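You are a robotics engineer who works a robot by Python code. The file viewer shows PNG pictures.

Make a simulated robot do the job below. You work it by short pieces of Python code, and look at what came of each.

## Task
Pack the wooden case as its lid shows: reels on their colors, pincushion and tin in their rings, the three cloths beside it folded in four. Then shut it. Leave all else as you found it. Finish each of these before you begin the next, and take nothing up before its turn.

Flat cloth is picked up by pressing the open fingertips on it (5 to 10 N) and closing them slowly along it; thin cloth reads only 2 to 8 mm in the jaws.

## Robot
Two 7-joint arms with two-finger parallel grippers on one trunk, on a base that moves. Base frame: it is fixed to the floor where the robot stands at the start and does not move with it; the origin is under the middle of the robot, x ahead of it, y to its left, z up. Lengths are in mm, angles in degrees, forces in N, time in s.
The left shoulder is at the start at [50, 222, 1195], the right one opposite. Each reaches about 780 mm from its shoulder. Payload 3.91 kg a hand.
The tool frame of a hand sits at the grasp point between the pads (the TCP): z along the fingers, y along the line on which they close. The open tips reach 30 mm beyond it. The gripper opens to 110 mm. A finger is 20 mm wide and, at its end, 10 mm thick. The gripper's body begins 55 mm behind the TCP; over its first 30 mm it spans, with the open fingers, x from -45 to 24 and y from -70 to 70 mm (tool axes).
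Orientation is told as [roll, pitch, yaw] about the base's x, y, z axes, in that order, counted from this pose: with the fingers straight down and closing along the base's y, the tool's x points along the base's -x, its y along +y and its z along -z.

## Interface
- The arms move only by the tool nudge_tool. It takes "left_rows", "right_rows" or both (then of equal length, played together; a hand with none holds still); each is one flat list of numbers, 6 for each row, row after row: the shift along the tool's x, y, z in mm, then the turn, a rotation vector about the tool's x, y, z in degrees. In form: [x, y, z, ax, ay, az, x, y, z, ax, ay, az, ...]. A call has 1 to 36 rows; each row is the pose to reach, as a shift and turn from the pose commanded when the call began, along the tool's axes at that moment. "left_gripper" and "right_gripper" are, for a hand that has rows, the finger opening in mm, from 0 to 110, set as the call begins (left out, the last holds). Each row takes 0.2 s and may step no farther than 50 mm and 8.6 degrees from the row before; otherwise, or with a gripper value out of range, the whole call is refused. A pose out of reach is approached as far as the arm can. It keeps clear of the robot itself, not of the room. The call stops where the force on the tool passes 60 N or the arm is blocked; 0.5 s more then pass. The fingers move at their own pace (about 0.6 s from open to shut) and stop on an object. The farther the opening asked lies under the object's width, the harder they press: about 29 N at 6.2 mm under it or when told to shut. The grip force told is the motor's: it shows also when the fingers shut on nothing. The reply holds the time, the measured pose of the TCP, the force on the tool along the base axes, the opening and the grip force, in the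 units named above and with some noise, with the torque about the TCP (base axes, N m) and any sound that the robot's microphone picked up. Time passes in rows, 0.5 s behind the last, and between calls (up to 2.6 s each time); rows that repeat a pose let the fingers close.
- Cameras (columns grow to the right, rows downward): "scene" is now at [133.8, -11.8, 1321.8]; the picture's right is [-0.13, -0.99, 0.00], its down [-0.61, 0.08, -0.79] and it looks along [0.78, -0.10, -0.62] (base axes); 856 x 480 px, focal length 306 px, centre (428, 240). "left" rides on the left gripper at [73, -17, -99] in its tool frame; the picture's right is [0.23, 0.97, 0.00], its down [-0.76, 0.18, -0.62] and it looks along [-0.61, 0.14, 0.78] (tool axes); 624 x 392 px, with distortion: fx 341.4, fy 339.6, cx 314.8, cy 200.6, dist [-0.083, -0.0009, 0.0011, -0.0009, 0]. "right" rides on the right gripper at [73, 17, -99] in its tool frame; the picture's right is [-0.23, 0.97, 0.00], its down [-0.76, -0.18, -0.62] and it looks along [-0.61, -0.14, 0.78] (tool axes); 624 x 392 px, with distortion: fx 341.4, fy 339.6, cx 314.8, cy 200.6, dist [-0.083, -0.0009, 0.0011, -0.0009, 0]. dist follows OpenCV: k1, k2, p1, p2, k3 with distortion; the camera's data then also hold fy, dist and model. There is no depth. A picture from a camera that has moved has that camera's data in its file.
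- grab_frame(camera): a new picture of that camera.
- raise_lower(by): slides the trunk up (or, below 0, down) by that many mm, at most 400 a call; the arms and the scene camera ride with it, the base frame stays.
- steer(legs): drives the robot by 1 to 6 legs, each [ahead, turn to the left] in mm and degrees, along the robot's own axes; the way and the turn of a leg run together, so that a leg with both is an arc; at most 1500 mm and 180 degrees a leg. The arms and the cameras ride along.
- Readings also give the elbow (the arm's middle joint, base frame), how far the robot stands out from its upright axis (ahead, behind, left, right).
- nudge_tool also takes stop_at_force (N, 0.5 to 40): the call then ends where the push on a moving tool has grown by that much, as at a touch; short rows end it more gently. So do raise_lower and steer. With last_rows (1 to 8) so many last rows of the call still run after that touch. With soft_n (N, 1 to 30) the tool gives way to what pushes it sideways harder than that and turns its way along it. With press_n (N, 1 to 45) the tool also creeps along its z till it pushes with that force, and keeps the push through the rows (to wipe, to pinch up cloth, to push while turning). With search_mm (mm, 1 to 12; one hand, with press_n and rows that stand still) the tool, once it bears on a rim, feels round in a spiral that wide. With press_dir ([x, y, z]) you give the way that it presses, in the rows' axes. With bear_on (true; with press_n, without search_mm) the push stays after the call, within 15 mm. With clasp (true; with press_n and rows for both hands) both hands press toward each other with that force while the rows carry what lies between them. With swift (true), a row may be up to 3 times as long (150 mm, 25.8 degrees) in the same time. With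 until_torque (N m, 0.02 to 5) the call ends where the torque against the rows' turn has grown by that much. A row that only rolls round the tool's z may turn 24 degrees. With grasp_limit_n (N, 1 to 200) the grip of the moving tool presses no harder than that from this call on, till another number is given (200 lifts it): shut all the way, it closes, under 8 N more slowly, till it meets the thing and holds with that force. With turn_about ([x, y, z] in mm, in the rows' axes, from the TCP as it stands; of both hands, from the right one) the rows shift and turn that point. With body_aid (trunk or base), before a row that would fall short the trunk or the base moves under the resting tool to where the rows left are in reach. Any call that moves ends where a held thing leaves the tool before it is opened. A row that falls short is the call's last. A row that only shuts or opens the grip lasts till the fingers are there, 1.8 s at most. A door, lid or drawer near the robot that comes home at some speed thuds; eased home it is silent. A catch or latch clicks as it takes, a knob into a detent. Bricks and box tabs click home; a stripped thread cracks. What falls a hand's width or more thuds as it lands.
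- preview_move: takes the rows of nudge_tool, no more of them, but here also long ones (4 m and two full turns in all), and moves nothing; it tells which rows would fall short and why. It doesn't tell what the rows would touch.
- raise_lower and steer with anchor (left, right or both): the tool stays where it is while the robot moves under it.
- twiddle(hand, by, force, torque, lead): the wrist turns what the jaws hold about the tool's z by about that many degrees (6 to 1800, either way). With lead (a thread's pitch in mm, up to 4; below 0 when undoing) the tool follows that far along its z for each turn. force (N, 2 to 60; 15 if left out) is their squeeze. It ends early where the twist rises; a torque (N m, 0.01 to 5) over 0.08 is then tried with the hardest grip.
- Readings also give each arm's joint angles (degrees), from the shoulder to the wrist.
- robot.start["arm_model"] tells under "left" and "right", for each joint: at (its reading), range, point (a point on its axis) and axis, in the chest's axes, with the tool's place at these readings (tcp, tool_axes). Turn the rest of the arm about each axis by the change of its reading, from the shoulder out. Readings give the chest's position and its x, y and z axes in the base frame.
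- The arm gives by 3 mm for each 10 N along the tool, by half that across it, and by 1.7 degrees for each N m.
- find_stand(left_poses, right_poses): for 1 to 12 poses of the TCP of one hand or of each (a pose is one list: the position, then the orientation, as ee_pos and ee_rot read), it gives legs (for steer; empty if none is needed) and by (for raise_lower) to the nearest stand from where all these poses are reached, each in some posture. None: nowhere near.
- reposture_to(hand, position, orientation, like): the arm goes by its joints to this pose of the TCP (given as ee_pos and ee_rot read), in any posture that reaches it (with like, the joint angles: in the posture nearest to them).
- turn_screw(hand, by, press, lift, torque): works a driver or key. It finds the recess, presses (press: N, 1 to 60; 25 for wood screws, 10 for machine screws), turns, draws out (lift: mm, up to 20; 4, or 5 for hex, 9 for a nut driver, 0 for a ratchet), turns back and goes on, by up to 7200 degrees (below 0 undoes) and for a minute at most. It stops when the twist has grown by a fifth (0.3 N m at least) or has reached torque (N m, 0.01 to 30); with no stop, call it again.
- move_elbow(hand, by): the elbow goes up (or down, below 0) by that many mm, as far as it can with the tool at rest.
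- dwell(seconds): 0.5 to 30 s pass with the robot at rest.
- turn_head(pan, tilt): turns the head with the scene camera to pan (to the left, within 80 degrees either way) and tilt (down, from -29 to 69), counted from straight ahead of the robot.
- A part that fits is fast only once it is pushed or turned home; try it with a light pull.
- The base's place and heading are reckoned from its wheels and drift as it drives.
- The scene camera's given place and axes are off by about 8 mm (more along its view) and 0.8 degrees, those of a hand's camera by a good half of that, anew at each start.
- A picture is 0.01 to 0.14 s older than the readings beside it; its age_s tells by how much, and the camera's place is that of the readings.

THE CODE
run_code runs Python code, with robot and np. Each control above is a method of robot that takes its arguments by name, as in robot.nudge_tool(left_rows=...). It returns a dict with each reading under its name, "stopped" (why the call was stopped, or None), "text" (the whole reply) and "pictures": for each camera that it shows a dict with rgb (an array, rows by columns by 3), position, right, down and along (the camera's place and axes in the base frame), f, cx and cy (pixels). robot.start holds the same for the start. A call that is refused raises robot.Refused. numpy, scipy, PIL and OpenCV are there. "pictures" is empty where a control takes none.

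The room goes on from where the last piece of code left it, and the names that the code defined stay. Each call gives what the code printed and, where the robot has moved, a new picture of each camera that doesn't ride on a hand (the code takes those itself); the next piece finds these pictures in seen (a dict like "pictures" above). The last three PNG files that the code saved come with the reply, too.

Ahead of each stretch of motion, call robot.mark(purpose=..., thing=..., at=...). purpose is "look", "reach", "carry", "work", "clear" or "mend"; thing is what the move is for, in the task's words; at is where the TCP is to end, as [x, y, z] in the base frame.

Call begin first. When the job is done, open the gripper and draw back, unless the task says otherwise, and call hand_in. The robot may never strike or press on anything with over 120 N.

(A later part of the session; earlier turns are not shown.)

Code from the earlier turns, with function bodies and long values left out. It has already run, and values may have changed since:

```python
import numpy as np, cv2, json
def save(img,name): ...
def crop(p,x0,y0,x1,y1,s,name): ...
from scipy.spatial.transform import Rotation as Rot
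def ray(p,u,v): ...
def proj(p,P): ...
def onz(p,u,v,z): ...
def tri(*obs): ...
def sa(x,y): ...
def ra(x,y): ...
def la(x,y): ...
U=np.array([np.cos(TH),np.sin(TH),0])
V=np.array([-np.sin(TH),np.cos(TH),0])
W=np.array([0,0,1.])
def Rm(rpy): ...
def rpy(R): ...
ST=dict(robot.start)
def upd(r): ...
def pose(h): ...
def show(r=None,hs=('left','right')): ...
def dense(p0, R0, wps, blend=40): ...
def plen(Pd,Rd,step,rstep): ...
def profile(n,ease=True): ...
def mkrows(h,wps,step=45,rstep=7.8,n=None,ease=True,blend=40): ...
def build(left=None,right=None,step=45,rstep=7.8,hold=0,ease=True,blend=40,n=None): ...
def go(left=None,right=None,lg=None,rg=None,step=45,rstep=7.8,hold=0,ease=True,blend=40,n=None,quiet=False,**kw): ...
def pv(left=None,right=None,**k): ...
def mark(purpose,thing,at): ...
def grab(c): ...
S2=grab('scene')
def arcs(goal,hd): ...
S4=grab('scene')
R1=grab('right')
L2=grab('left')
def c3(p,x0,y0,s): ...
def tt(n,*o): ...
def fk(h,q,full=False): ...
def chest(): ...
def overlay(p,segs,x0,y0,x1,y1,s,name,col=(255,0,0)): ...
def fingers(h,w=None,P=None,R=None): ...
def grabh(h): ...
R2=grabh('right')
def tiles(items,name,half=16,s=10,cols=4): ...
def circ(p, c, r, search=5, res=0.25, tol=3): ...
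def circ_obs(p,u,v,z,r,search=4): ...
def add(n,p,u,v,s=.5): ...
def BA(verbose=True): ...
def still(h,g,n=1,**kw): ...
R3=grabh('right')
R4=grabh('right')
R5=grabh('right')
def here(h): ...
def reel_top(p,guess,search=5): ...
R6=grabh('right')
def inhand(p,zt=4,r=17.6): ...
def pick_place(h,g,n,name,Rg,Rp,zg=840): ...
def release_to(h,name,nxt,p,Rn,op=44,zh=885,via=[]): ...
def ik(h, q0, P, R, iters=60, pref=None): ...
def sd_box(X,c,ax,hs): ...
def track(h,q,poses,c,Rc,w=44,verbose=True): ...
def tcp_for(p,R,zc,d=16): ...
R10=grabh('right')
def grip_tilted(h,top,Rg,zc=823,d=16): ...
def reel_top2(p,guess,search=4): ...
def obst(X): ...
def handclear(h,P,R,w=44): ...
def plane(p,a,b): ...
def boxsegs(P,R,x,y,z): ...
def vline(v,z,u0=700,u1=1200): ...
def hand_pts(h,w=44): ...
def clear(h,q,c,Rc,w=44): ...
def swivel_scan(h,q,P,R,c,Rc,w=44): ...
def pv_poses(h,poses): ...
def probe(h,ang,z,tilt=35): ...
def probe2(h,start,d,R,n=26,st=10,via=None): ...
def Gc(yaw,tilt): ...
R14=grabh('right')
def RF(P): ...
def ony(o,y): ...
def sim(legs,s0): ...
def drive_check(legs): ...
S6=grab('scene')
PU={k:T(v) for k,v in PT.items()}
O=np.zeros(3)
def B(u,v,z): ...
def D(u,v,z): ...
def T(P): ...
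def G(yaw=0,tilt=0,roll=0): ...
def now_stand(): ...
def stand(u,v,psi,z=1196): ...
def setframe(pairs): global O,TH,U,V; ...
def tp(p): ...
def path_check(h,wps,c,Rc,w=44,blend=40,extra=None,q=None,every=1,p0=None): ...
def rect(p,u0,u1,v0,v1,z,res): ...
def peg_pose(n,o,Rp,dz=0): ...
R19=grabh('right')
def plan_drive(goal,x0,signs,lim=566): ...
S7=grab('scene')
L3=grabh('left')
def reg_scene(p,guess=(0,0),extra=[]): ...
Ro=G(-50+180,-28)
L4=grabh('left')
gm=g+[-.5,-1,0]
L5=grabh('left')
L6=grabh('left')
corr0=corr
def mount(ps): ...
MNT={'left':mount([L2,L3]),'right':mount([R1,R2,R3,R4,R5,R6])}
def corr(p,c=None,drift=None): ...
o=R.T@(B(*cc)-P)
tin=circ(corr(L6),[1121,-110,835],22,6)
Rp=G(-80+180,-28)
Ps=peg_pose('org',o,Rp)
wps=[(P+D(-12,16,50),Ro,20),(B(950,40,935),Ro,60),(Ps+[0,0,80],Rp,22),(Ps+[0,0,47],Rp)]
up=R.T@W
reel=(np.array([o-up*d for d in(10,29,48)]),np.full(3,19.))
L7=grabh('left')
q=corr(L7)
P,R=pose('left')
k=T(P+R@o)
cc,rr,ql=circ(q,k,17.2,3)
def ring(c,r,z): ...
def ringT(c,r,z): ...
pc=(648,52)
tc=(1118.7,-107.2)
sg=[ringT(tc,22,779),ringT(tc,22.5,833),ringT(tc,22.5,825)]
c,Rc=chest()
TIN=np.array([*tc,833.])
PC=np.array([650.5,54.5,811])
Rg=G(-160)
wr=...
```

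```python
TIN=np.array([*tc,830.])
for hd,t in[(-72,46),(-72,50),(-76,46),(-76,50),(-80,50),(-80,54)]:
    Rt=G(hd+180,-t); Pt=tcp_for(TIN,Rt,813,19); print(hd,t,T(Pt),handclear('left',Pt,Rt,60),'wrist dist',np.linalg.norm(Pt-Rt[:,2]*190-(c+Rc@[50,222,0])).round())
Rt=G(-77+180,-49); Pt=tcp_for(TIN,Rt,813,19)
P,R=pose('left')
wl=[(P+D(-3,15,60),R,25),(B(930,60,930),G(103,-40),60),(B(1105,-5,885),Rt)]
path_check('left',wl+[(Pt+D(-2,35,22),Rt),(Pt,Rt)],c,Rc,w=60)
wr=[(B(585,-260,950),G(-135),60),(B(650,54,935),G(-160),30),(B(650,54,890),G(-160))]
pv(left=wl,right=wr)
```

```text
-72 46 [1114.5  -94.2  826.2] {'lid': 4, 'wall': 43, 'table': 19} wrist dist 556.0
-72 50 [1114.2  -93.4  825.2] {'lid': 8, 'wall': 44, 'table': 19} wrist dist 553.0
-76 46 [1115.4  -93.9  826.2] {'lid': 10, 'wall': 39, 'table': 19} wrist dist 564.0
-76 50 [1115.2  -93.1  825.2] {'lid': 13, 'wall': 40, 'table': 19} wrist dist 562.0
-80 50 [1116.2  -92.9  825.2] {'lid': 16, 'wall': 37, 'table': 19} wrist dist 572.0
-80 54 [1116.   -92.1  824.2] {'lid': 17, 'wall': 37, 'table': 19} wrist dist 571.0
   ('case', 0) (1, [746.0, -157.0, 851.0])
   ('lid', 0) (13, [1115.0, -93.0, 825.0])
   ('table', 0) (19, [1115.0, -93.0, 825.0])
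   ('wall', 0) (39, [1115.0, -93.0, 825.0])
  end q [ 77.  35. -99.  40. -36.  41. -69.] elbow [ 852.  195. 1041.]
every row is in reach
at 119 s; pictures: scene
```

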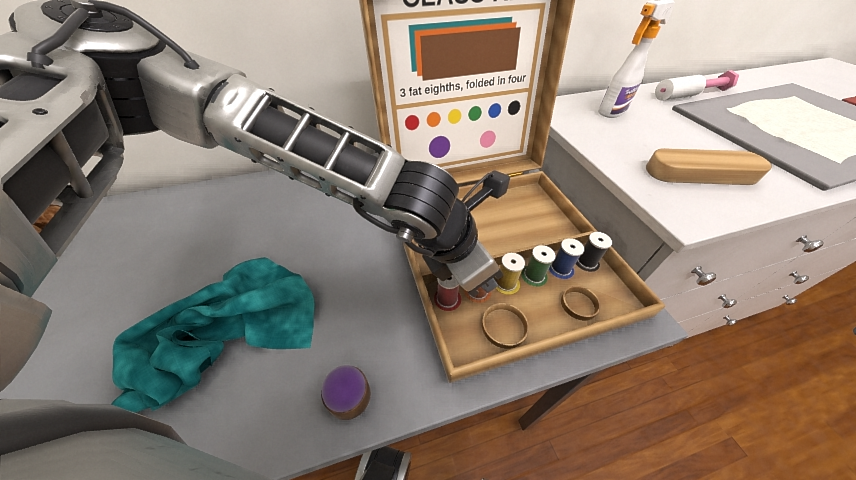

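```python
mark('clear','orange reel',wl[0][0]); still('left',44)
mark('reach','pincushion',B(650,54,825))
r=go(left=wl,right=wr,rg=76)
R21=grabh('right');R21['stand']=3;L8=grabh('left');L8['stand']=3
sg=[ring(PC,27.5,779),ring(PC,27.5,811)]
overlay(corr(R21),sg,0,0,624,392,2,'a.png',(0,255,0))
overlay(corr(L8),[ring(TIN,22,779),ring(TIN,22.3,830)],0,0,624,392,2,'b.png',(0,255,0))
print(circ(corr(R21),PC,27.5,3),circ(corr(L8),TIN,22,3))
```

```text
left uvz [1104.3   -4.7  885.7] rot [0.0, 49.0, 89.2] F [2.6, 3.3, -1.0] w 43.8 g 0.0 elb [ 841.6  293.7 1081. ] q [84.3, 54.7, -99.9, 61.7, -42.3, 42.5, -62.5]
right uvz [649.8  54.1 889.5] rot [0.0, -0.1, -173.7] F [0.0, -1.4, 0.6] w 76.2 g 0.1 elb [ 618.1 -233.  1078. ] q [85.1, -18.0, -91.9, 101.5, -94.6, 90.6, 67.5]
  > left joints allow a turn about the tool's z of: [110.0, -260.0]
  > right joints allow a turn about the tool's z of: [110.0, -240.0]
  > stops so far: 2
t 122.8 chest [ 400.4   33.9 1102.6]
(array([644.8,  54.7, 811. ]), np.float64(27.757356433150882), 0.6777777777777778) (array([1119.1, -107.8,  830. ]), np.float64(21.994208003611128), 0.8111111111111111)
at 123 s; pictures: scene, a.png, b.png
```

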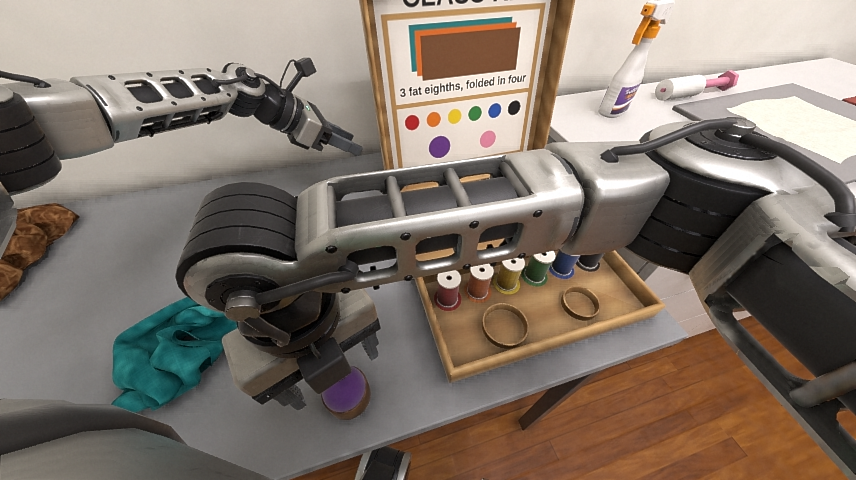

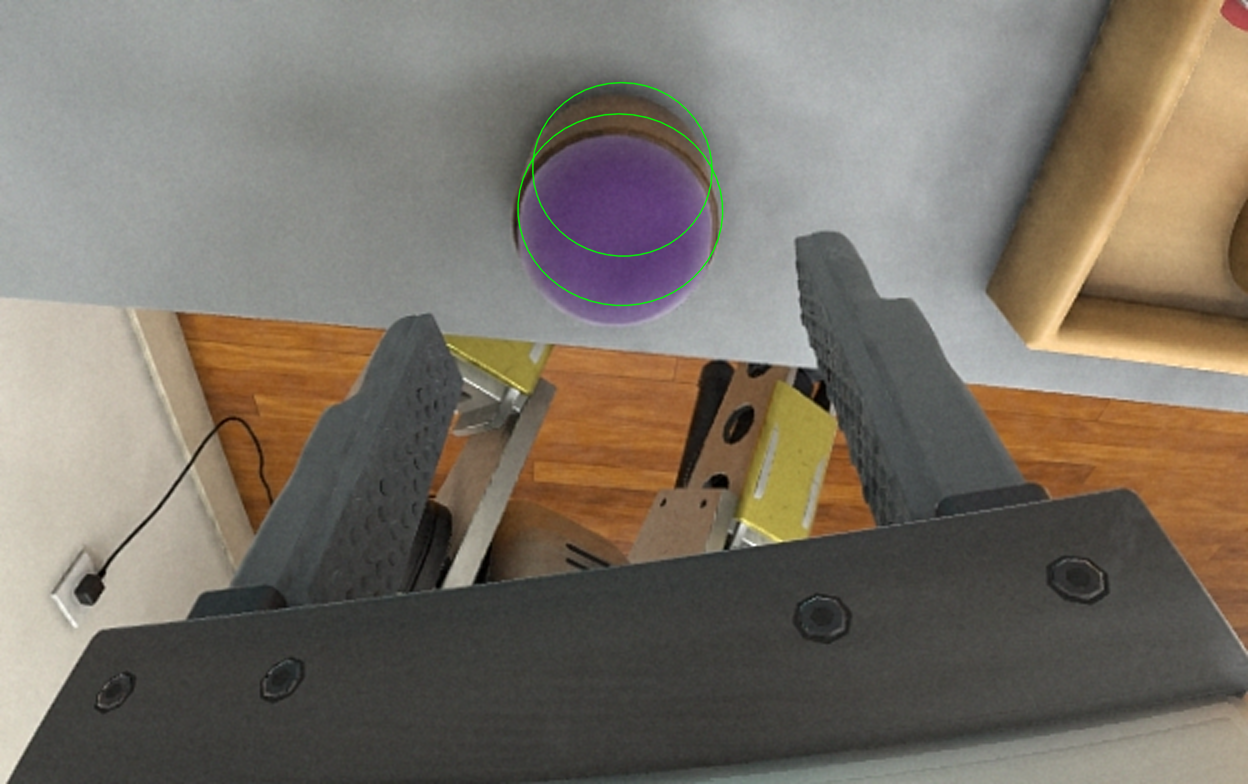

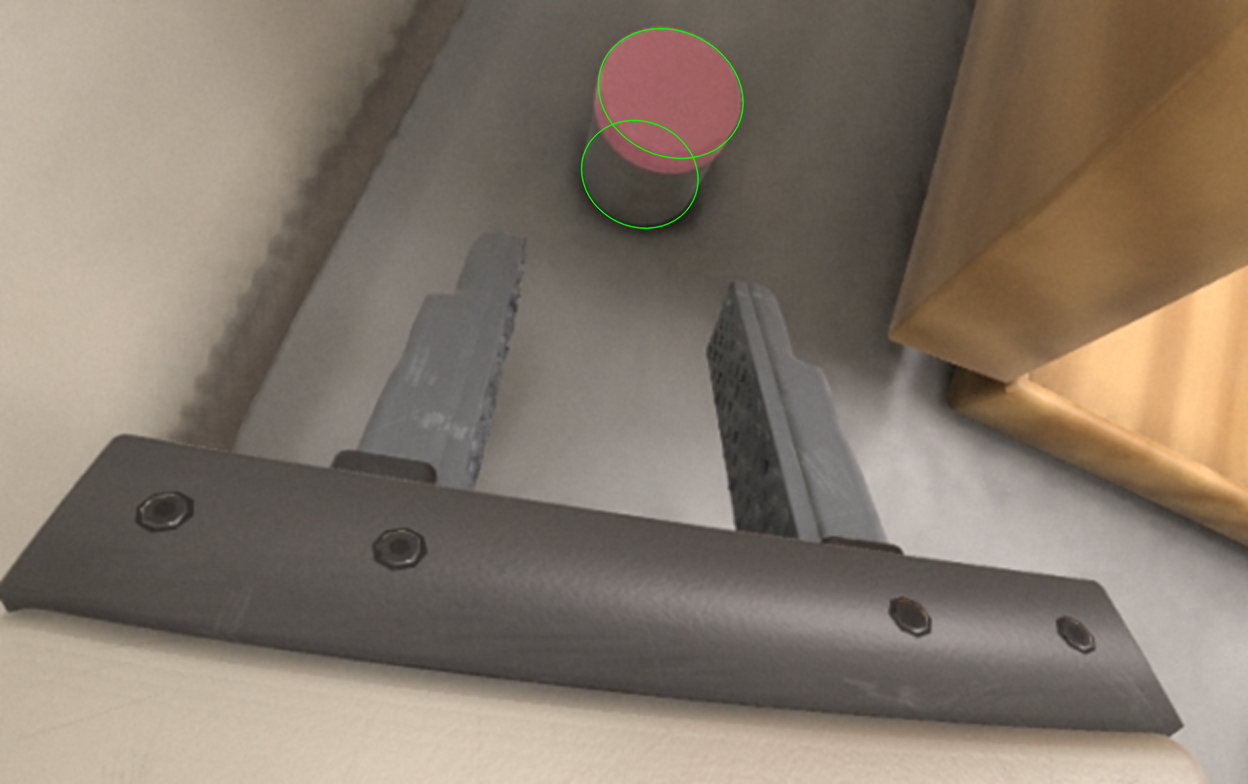

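```python
PC=np.array([647.3,55.2,811])
go(right=[(B(PC[0],PC[1],826),G(-160))],step=28,quiet=True)
still('right',0,grasp_limit_n=25); show(None,['right'])
assert 50<ST['right_width']<60
R22=grabh('right');R22['stand']=3; P,R=pose('right'); t=T(P)
overlay(corr(R22),[ring(t,27.5,779),ring(t,27.5,811)],160,40,470,300,3.5,'a.png',(0,255,0))
mark('carry','pincushion',B(678,-180,834))
go(right=[(B(t[0],t[1],895),G(-160)),(B(678,-179,895),G(-172),25),(B(678,-179,862),G(-172))],blend=30)
R23=grabh('right');R23['stand']=3; P2,R2_=pose('right'); t2=T(P2); dz=t2[2]-t[2]
overlay(corr(R23),[ring(t2,27.5,779+dz),ring(t2,27.5,811+dz),ring(PU['big'],31,799),ring(PU['big'],33.6,799)],0,0,624,392,2,'b.png',(0,255,0))
q=corr(R23)
for n in('red','org','yel','grn'):
    k=np.r_[PU['p'+n][:2],845.2]
    try: cc,rr,ql=circ(q,k,17.3,4); print(n,cc-k,round(rr,1),ql)
    except Exception: pass
print(circ(q,PU['small'],26.3,4))
```

```text
right uvz [647.7  55.  826.2] rot [-0.1, 0.0, -173.8] F [0.1, -0.6, -0.1] w 54.7 g 22.9 elb [ 615.2 -229.6 1049. ] q [79.7, -18.2, -100.9, 99.5, -101.0, 84.1, 67.2]
t 124.9 chest [ 400.5   33.9 1102.6]
right uvz [ 677.1 -179.2  862.4] rot [0.3, 0.1, 173.9] F [-1.3, -1.2, -1.9] w 54.7 g 23.0 elb [ 510.1 -413.1 1071. ] q [83.8, 23.3, -93.5, 113.5, -97.8, 86.9, 50.9]
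  > right joints allow a turn about the tool's z of: [120.0, -220.0]
  > stops so far: 2
t 127.1 chest [ 400.6   33.8 1102.6]
red [-0.4  1.6  0. ] 17.7 0.5333333333333333
org [-1.7  2.2  0. ] 17.0 0.37777777777777777
yel [268.  -11.6   0. ] 281.7 0.03333333333333333
grn [-0.5  4.5  0. ] 18.8 0.1
(array([ 679. , -307.5,  799. ]), np.float64(26.155216651756646), 0.7111111111111111)
at 127 s; pictures: scene, a.png, b.png
```

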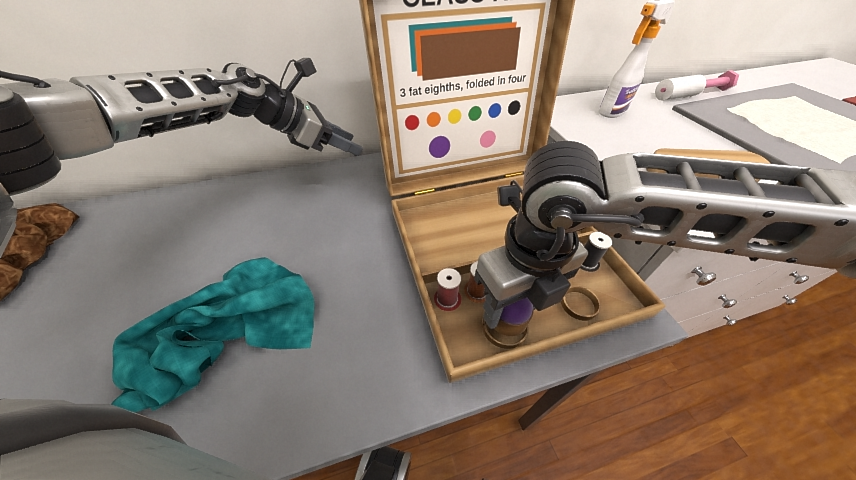

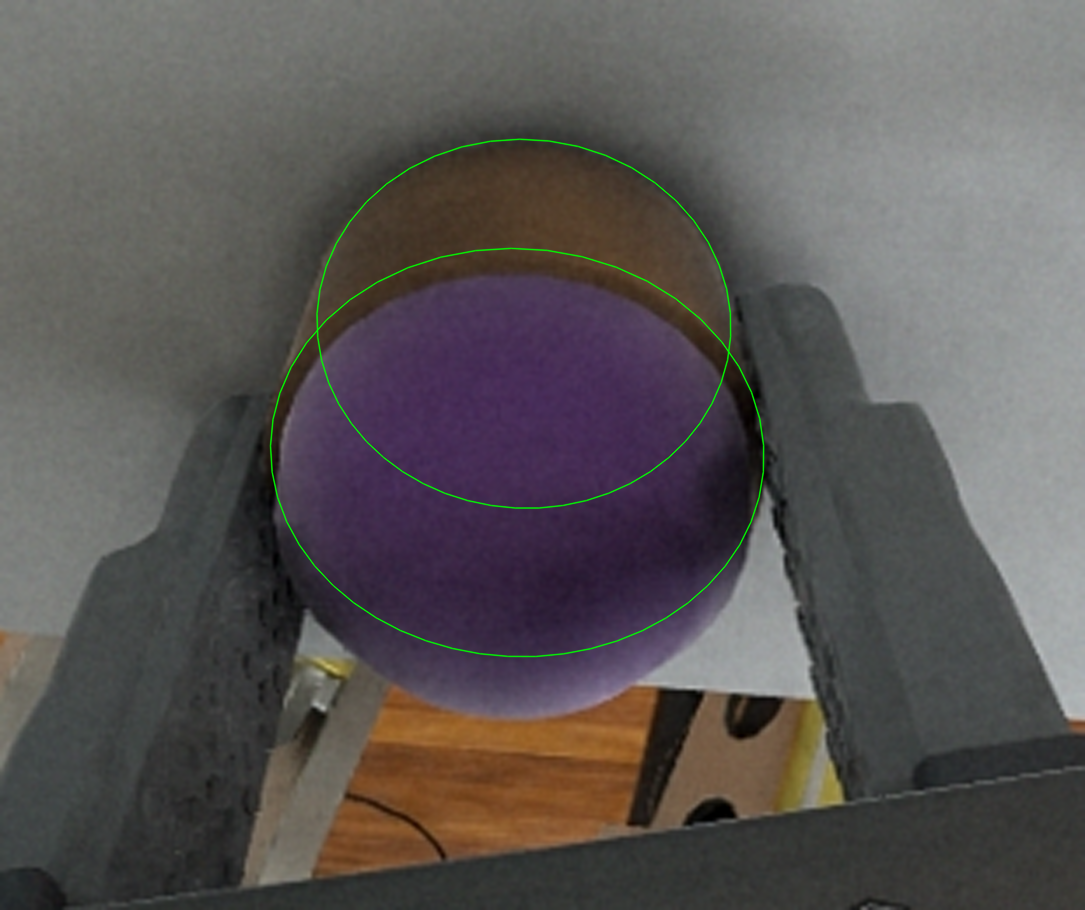

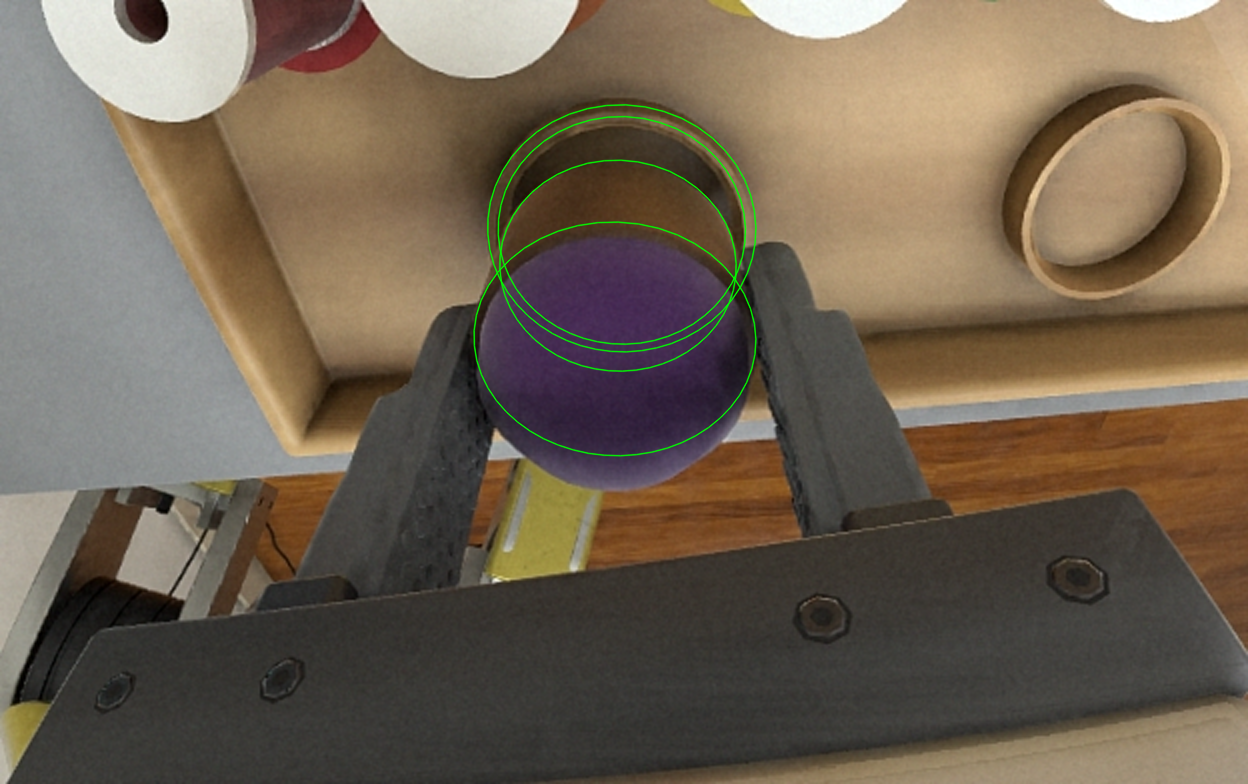

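```python
r=go(right=[(B(676.8,-178.6,829),G(-172))],step=8,ease=False,stop_at_force=8)
print('seat error',here('right')[2]-834.3)
R24=grabh('right');crop(R24,0,0,624,392,2,'a.png')
```

```text
STOPPED: stopped in row 5 (right hand): the force on the tool changed by as much as was asked; the commanded pose now lies on the row's line, as far along as the tool got
right uvz [ 676.5 -178.2  834.2] rot [-0.1, 0.3, 174.5] F [0.0, -1.5, -1.5] w 54.7 g 22.6 elb [ 508.8 -412.3 1056. ] q [80.8, 23.3, -95.9, 112.5, -101.6, 84.2, 50.0]
  > right joints allow a turn about the tool's z of: [130.0, -220.0]
  > stops so far: 2
  > stopped in row 5 (right hand): the force on the tool changed by as much as was asked; the commanded pose now lies on the row's line, as far along as the tool got
t 129.2 chest [ 400.6   33.9 1102.5]
seat error -0.09999999999990905
at 129 s; pictures: scene, a.png
```

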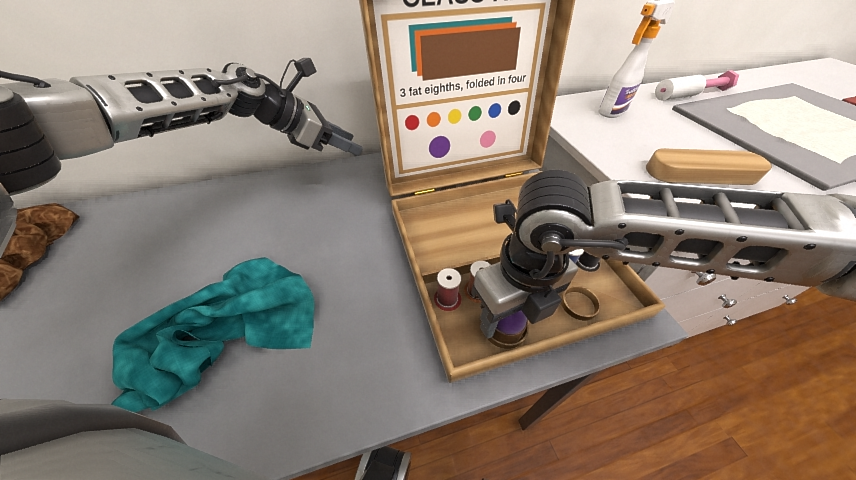

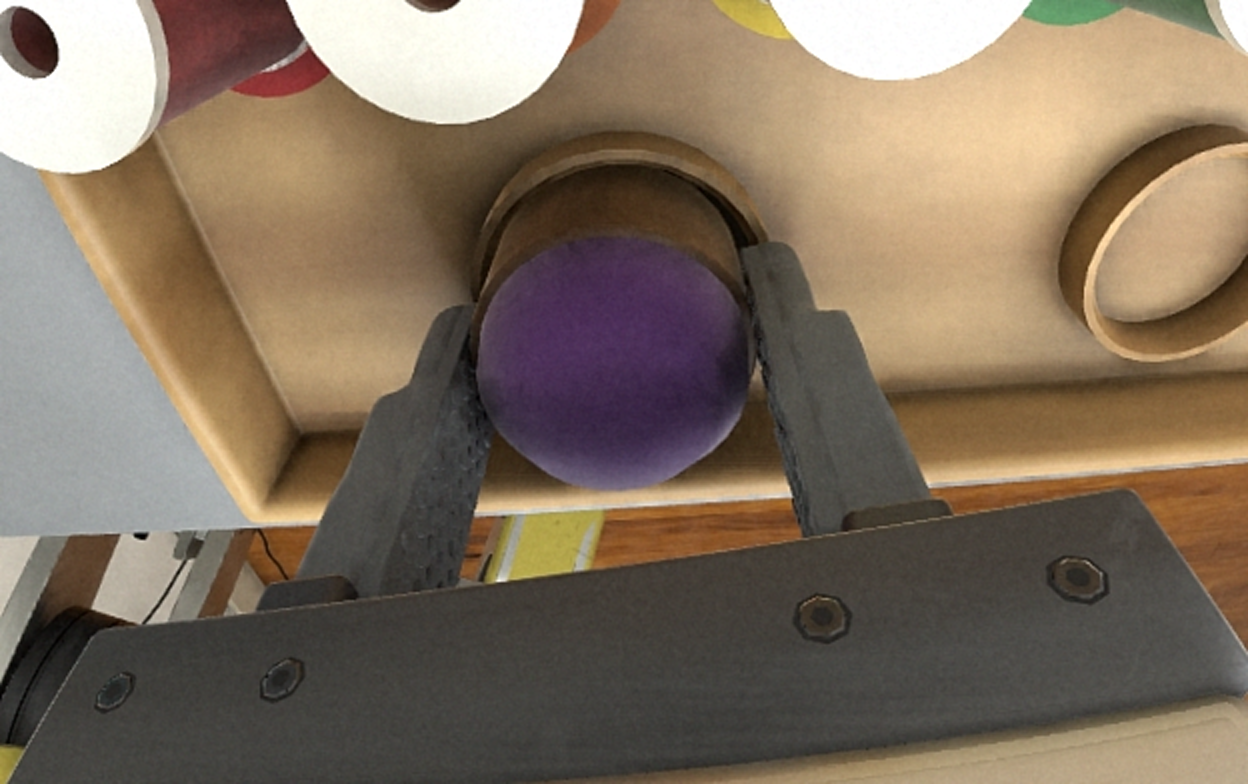

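```python
P,R=pose('right'); tg=B(500,-420,975)
mark('clear','pincushion',tg); still('right',70)
TIN=np.array([1119.0,-107.6,830.]); Pt=tcp_for(TIN,Rt,813,19)
mark('reach','tin',Pt)
r=go(right=[(P+[0,0,70],R),(tg,G(-150))],left=[(Pt+D(-3,30,22),Rt)],lg=60,blend=25)
r=go(left=[(Pt,Rt)],step=10,ease=False,stop_at_force=10)
assert not r['stopped']
still('left',0,grasp_limit_n=25); show(None,['left'])
L9=grabh('left');L9['stand']=3; cc,rr,ql=circ(corr(L9),TIN,22,3); print(cc,rr,ql)
overlay(corr(L9),[ring(cc,22,779),ring(cc,22.3,830)],0,0,624,392,2,'b.png',(0,255,0))
P,R=pose('left'); o=R.T@(B(*cc)-P); print(o)
up=R.T@W; tinb=(np.array([o-up*d for d in(12,25,38)]),np.full(3,24.))
Rp=G(-48+180,-49); Ps=B(679.5,-308.3,830+8.3)-Rp@o; print(T(Ps))
wl=[(P+D(0,20,25),Rt,15),(B(1100,10,900),Rt,40),(B(900,0,935),Rt,60),(Ps+[0,0,85],Rp,25),(Ps+[0,0,28],Rp)]
c,Rc=chest(); q=path_check('left',wl,c,Rc,w=44,extra=tinb); path_check('left',[(Ps,Rp)],c,Rc,w=54,q=q); pv(left=wl+[(Ps,Rp)])
```

```text
left uvz [1113.   -63.7  847.4] rot [-0.2, 48.9, 89.2] F [2.4, 2.6, -0.4] w 59.8 g 0.1 elb [ 852.6  232.6 1055. ] q [78.8, 42.3, -97.7, 49.2, -40.9, 40.5, -64.9]
right uvz [ 499.7 -419.1  976. ] rot [-0.1, -0.2, -164.2] F [-0.3, 0.1, -0.6] w 69.4 g 0.0 elb [ 221.  -460.6 1108. ] q [91.2, 82.4, -77.5, 125.9, -81.7, 101.3, -17.2]
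  > left joints allow a turn about the tool's z of: [110.0, -260.0]
  > right joints allow a turn about the tool's z of: [190.0, -150.0]
  > stops so far: 2
t 132.1 chest [ 400.6   33.9 1102.6]
left uvz [1114.7  -93.8  825.6] rot [0.3, 49.3, 89.0] F [2.7, 4.3, 0.8] w 59.8 g 0.0 elb [ 851.5  195.2 1036. ] q [75.4, 34.6, -95.0, 39.2, -39.2, 41.9, -68.9]
  > left joints allow a turn about the tool's z of: [110.0, -260.0]
  > stops so far: 2
t 133.9 chest [ 400.5   33.7 1102.6]
left uvz [1114.8  -93.6  825.7] rot [0.3, 49.3, 89.0] F [2.6, 4.2, 1.0] w 42.2 g 23.2 elb [ 851.5  195.2 1036. ] q [75.4, 34.6, -95.0, 39.2, -39.2, 41.9, -68.9]
t 135.0 chest [ 400.5   33.8 1102.6]
[1118.  -108.1  830. ] 21.921991963572243 0.7666666666666667
[13.   0.   8.5]
[ 669.5 -297.2  834.1]
   ('case', 0) (16, [670.0, -297.0, 862.0])
   ('case', 2) (-13, [670.0, -297.0, 862.0])
   ('lid', 0) (13, [1115.0, -94.0, 826.0])
   ('lid', 2) (29, [998.0, 5.0, 918.0])
   ('table', 0) (19, [1115.0, -94.0, 826.0])
   ('table', 2) (-10, [1115.0, -94.0, 826.0])
   ('wall', 0) (40, [1115.0, -94.0, 826.0])
  end q [  81.   -6. -105.  101. -151.   85.  101.] elbow [ 780.    1. 1049.]
   ('case', 0) (-11, [670.0, -297.0, 834.0])
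   ('table', 0) (27, [670.0, -297.0, 834.0])
  end q [  78.   -6. -108.   99. -154.   83.  102.] elbow [ 776.    1. 1035.]
every row is in reach
at 135 s; pictures: scene, b.png
```

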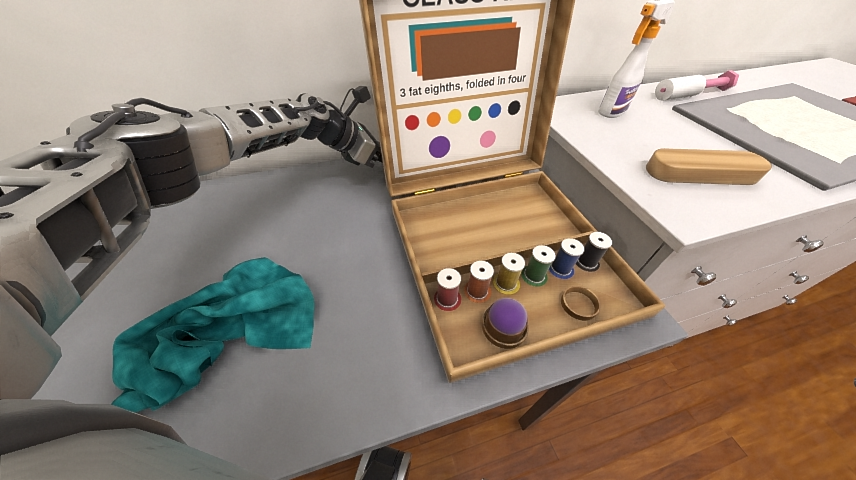

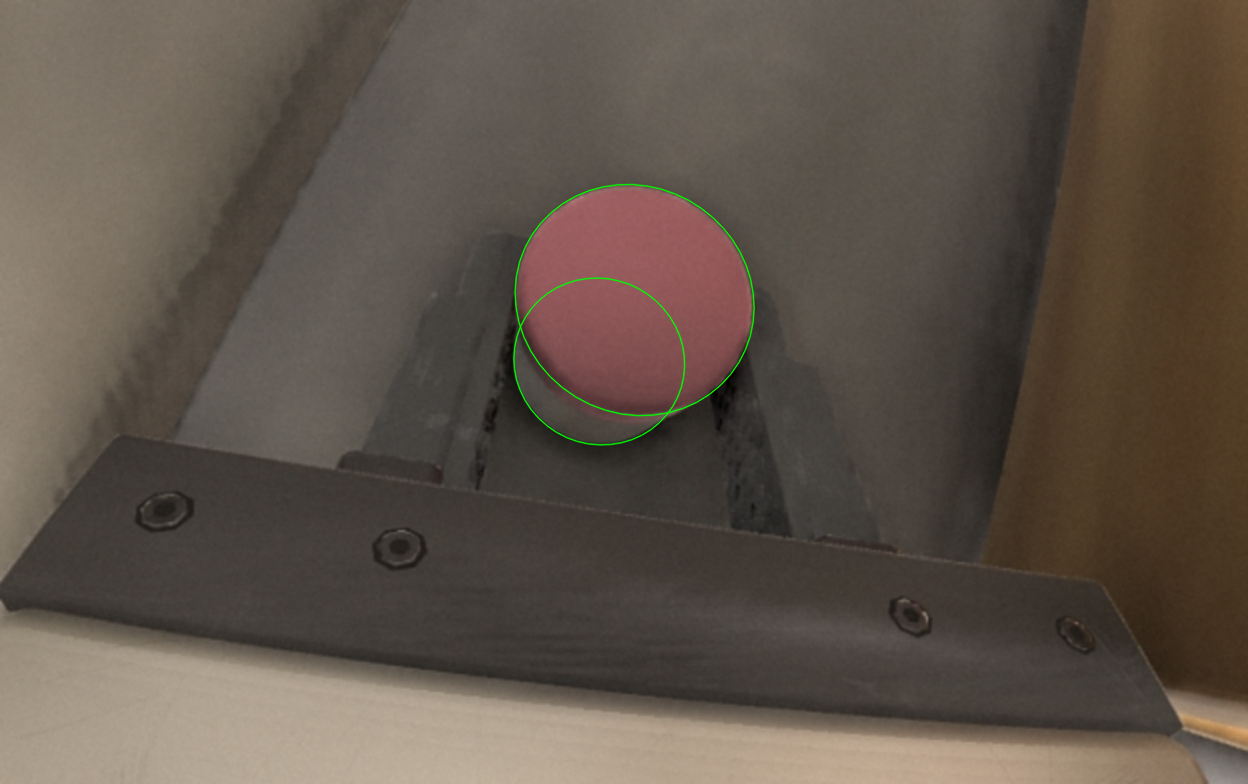

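```python
im,us,vs=rect(tp(R19)|{},0,1,0,1,818,1) if False else (None,None,None)
def topview(p,u0,u1,v0,v1,z,res,name=None,grid=50,T_=False):
    global O,U,V
    if T_:
        sv=(O,U,V); O,U,V=np.zeros(3),np.array([1.,0,0]),np.array([0,1.,0])
    try: im,us,vs=rect(p,u0,u1,v0,v1,z,res)
    finally:
        if T_: O,U,V=sv
    im=im.copy(); ov=im.copy()
    if grid:
        for u in np.arange(np.ceil(u0/grid)*grid,u1,grid):
            y=int(round((u1-u)/res)); cv2.line(ov,(0,y),(im.shape[1],y),(255,255,0),1); cv2.putText(im,'%d'%u,(2,y-2),0,.4,(255,0,0),1);cv2.putText(ov,'%d'%u,(2,y-2),0,.4,(255,0,0),1)
        for v in np.arange(np.ceil(v0/grid)*grid,v1,grid):
            x=int(round((v1-v)/res)); cv2.line(ov,(x,0),(x,im.shape[0]),(255,255,0),1); cv2.putText(im,'%d'%v,(x+2,12),0,.4,(255,0,0),1);cv2.putText(ov,'%d'%v,(x+2,12),0,.4,(255,0,0),1)
        im=cv2.addWeighted(im,.7,ov,.3,0)
    if name: save(im,name)
    return im
topview(tp(R14),600,1000,-440,-50,818,.4,'a.png',20,True);
for hd in(-30,-22,-15):
    Rp=G(hd+180,-49); Ps=B(679.5,-308.3,830+8.3)-Rp@o
    wl=[(P+D(0,20,25),Rt,15),(B(1100,10,900),Rt,40),(B(900,0,935),Rt,60),(Ps+[0,0,85],Rp,25),(Ps+[0,0,28],Rp)]
    pv(left=wl+[(Ps,Rp)])
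    pts=np.array([Ps+Rp@[-10,35.5,z] for z in np.linspace(0,30,7)]); print(hd,T(pts)[:,[0,2]].round(0).tolist())
```

```text
every row is in reach
-30 [[643.0, 827.0], [646.0, 823.0], [650.0, 820.0], [653.0, 817.0], [656.0, 813.0], [659.0, 810.0], [663.0, 807.0]]
every row is in reach
-22 [[646.0, 827.0], [650.0, 823.0], [653.0, 820.0], [657.0, 817.0], [660.0, 813.0], [664.0, 810.0], [667.0, 807.0]]
every row is in reach
-15 [[650.0, 827.0], [653.0, 823.0], [657.0, 820.0], [660.0, 817.0], [664.0, 813.0], [668.0, 810.0], [671.0, 807.0]]
at 135 s; pictures: scene, a.png
```

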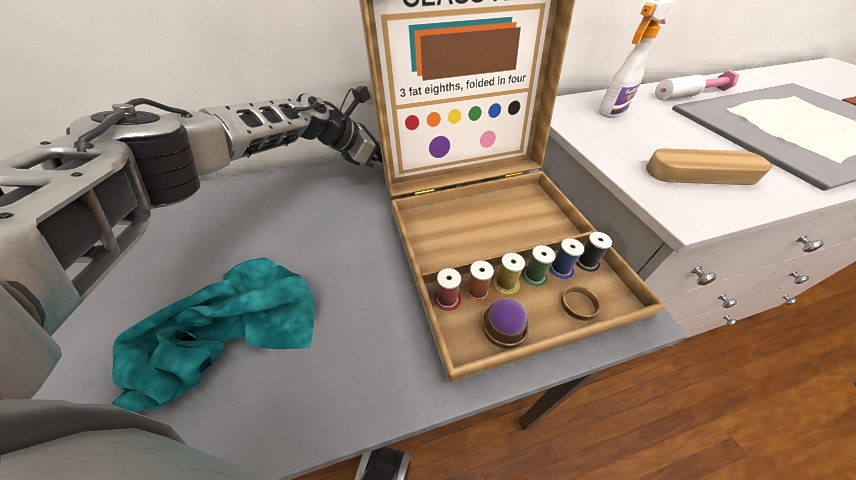

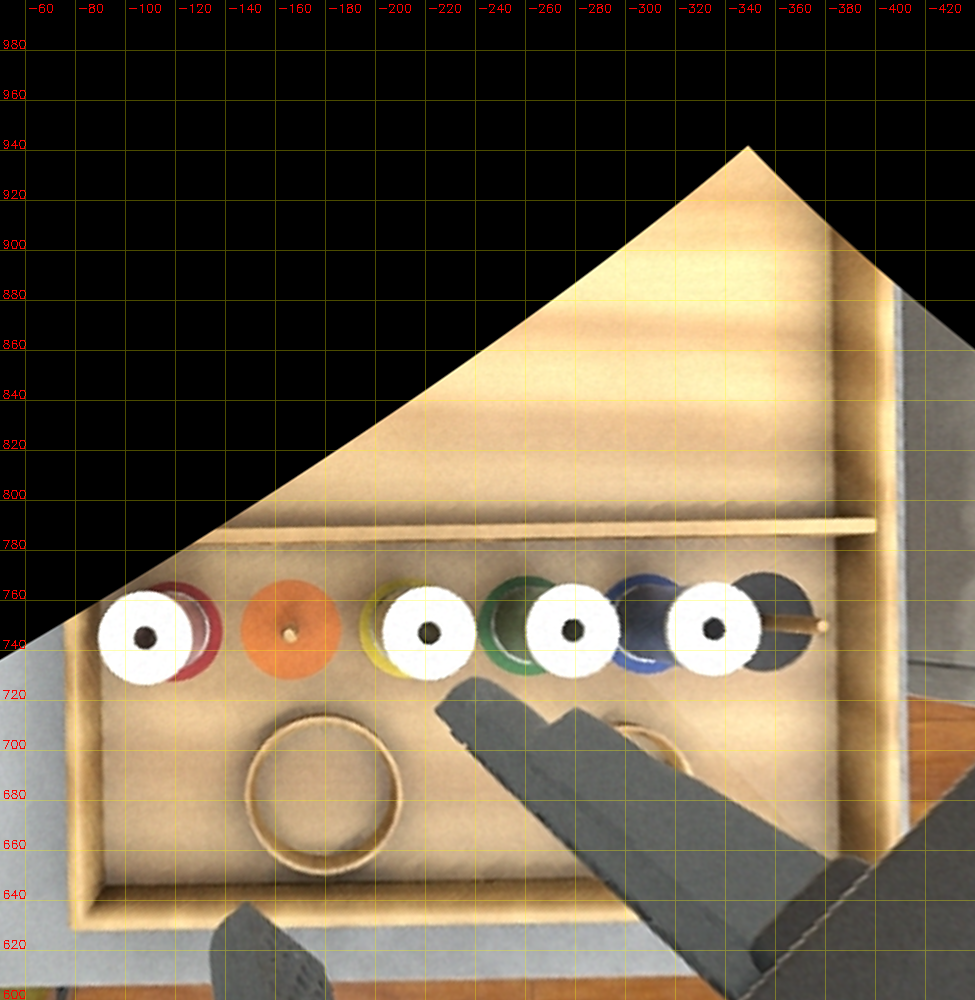

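```python
Rp=G(-32+180,-49); Ps=B(679.5,-308.3,830+8.3)-Rp@o
wl=[(P+D(0,20,25),Rt,15),(B(1100,10,900),Rt,40),(B(900,0,935),Rt,60),(Ps+[0,0,85],Rp,25),(Ps+[0,0,28],Rp)]
mark('carry','tin',Ps)
r=go(left=wl,step=42)
L10=grabh('left');L10['stand']=3; q=corr(L10); P,R=pose('left')
k=T(P+R@o); cc,rr,ql=circ(q,k,22,3); print('held',cc-k,rr,ql,cc)
for n in('yel','grn','blu','blk'):
    k=np.r_[PU['p'+n][:2],845.2]
    try: c_,rr,ql=circ(q,k,17.3,4); print(n,c_-k,round(rr,1),ql)
    except Exception: pass
print(circ(q,[679.5,-308.3,799],26.3,3))
overlay(q,[ring((679.5,-308.3),25,799),ring((679.5,-308.3),27.5,799),ring(cc,22,cc[2]-51)],0,0,624,392,2,'b.png',(0,255,0))
```

```text
left uvz [ 668.3 -301.8  861.8] rot [0.1, 48.8, 134.3] F [3.0, 0.5, -0.8] w 42.2 g 23.0 elb [ 748.6  -30.9 1056. ] q [81.9, -14.6, -105.8, 91.4, -144.3, 94.2, 112.0]
  > left joints allow a turn about the tool's z of: [300.0, -70.0]
  > stops so far: 2
t 139.3 chest [ 400.6   33.9 1101.9]
held [ 0.2 -0.1  0. ] 21.41878504609711 0.8888888888888888 [ 681.2 -309.8  866. ]
yel [-0.6  0.7  0. ] 16.9 1.0
grn [-1.2  0.4  0. ] 16.9 0.9555555555555556
blu [-1.7  1.5  0. ] 16.9 0.7111111111111111
blk [-4.5  2.7  0. ] 16.5 0.28888888888888886
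(array([ 678.8, -309.2,  799. ]), np.float64(24.34758009686722), 0.36666666666666664)
at 139 s; pictures: scene, b.png
```

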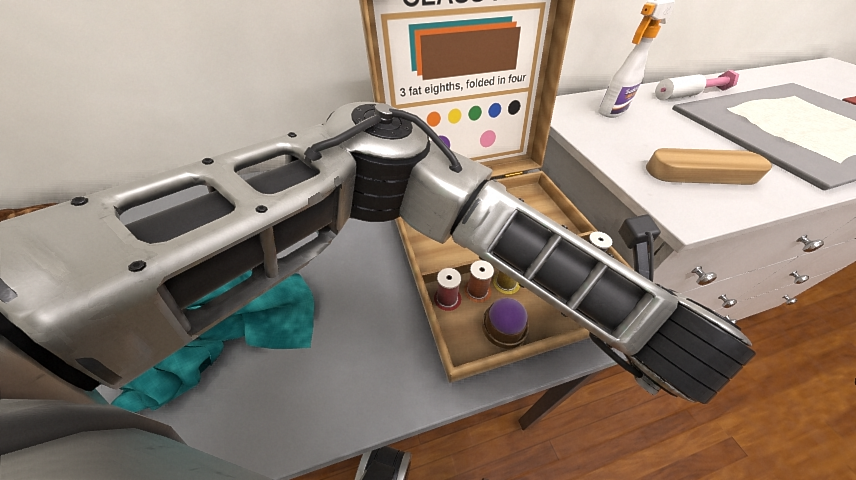

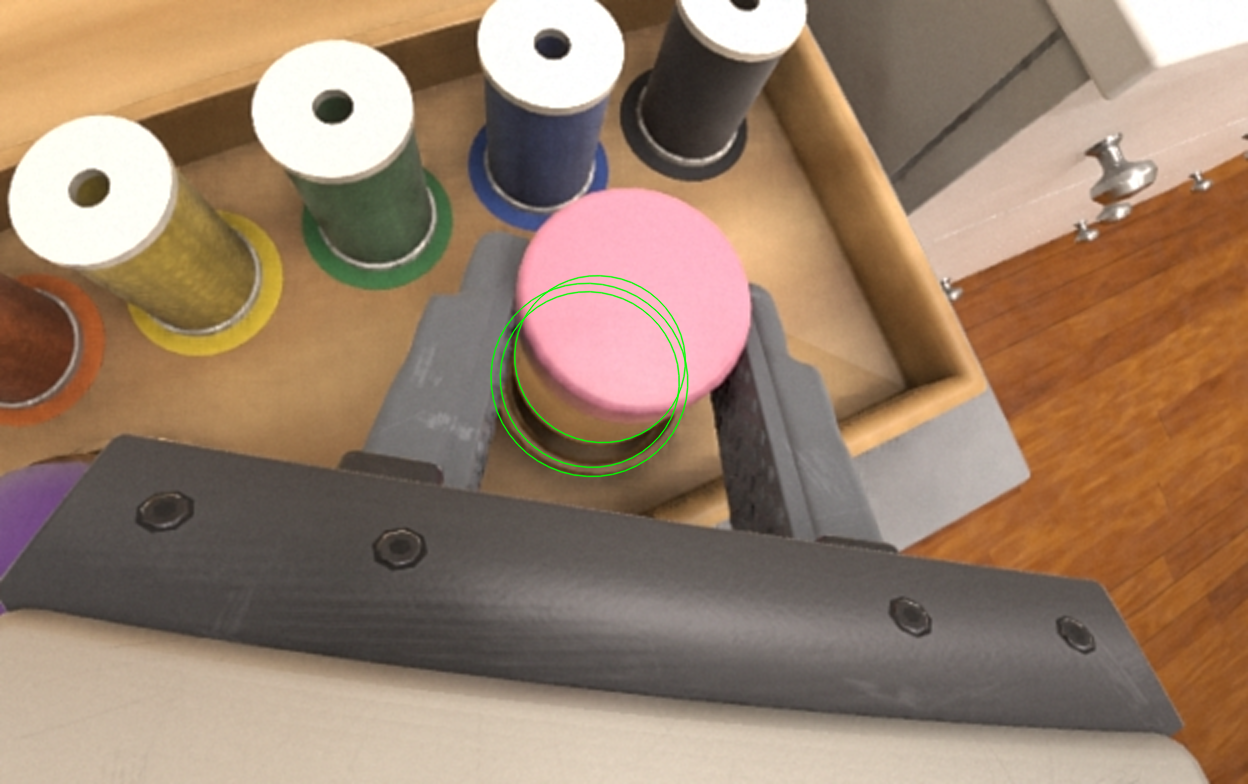

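```python
Ps=B(679.2,-309.7,830+8.3)-Rp@o
r=go(left=[(Ps+[0,0,18],Rp),(Ps+[0,0,-6],Rp)],step=8,ease=False,stop_at_force=8,blend=3)
print('seat error',pose('left')[0][2]-Ps[2])
L11=grabh('left');crop(L11,0,0,624,392,2,'a.png')
```

```text
STOPPED: stopped in row 5 (left hand): the force on the tool changed by as much as was asked; the commanded pose now lies on the row's line, as far along as the tool got
left uvz [ 666.5 -301.9  834.2] rot [-0.1, 49.4, 134.1] F [2.7, 1.7, 0.3] w 42.2 g 22.9 elb [ 741.8  -32.6 1041. ] q [78.9, -15.6, -109.1, 89.0, -147.1, 92.5, 113.6]
  > left joints allow a turn about the tool's z of: [300.0, -70.0]
  > stops so far: 2
  > stopped in row 5 (left hand): the force on the tool changed by as much as was asked; the commanded pose now lies on the row's line, as far along as the tool got
t 141.3 chest [ 400.5   33.9 1101.7]
seat error 0.12159071546420819
at 141 s; pictures: scene, a.png
```

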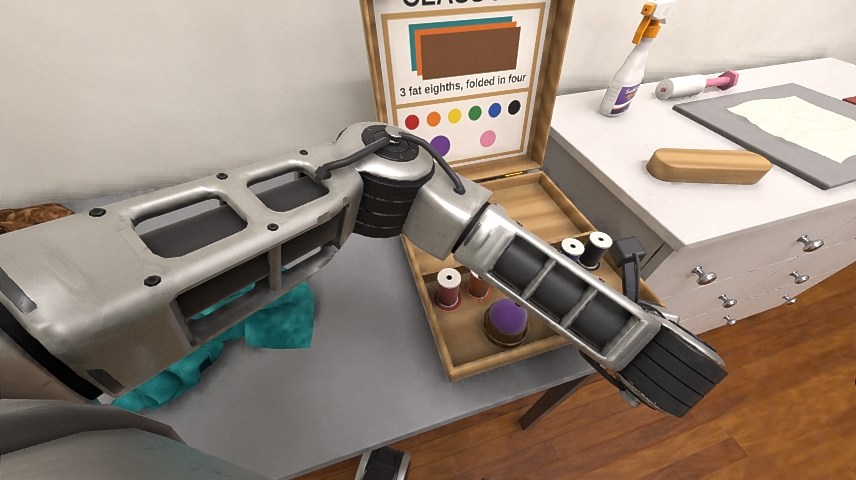

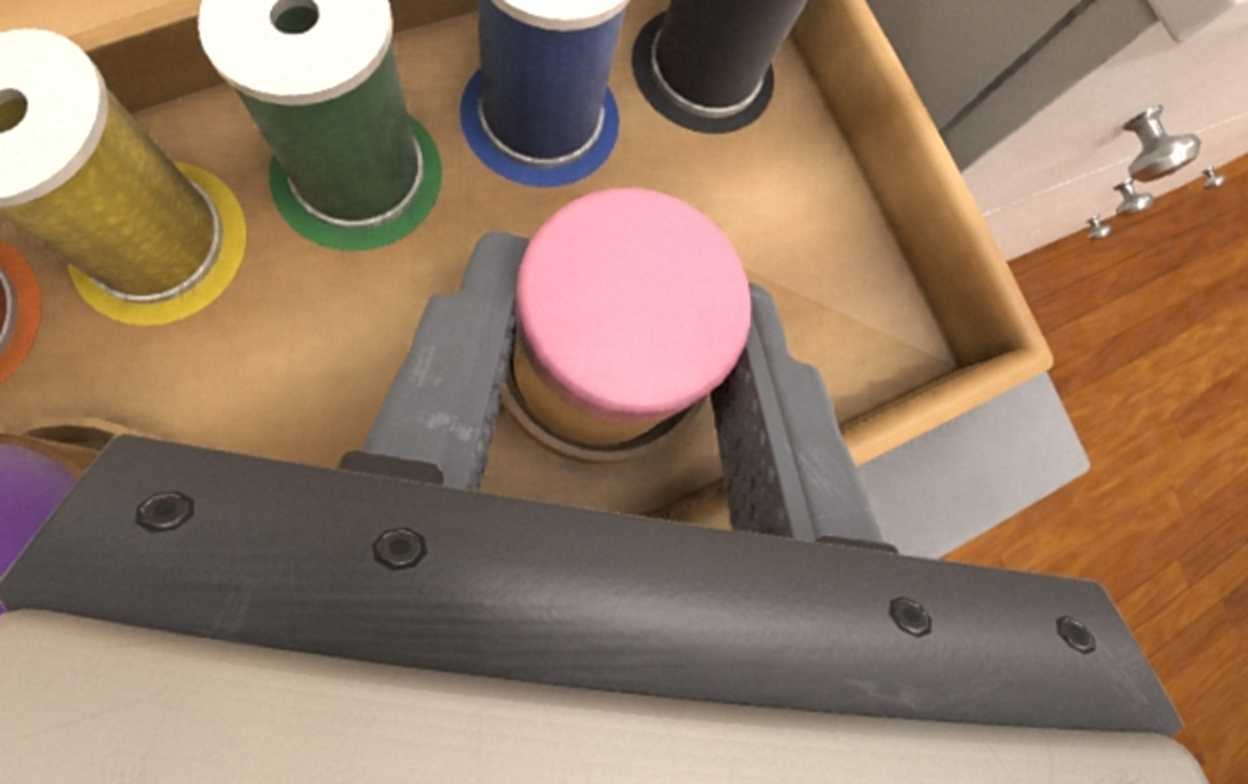

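```python
for p in(R2,R3,R6): p['stand']=1
A=[topview(tp(p),660,930,70,380,790,.45,None,50,True) for p in(S4,S7,S6,R2)]
save(np.vstack([np.hstack(A[:2]),np.hstack(A[2:])]),'a.png')
crop(S4,250,245,430,400,7,'b.png')
```

```text
at 141 s; pictures: a.png, b.png
```

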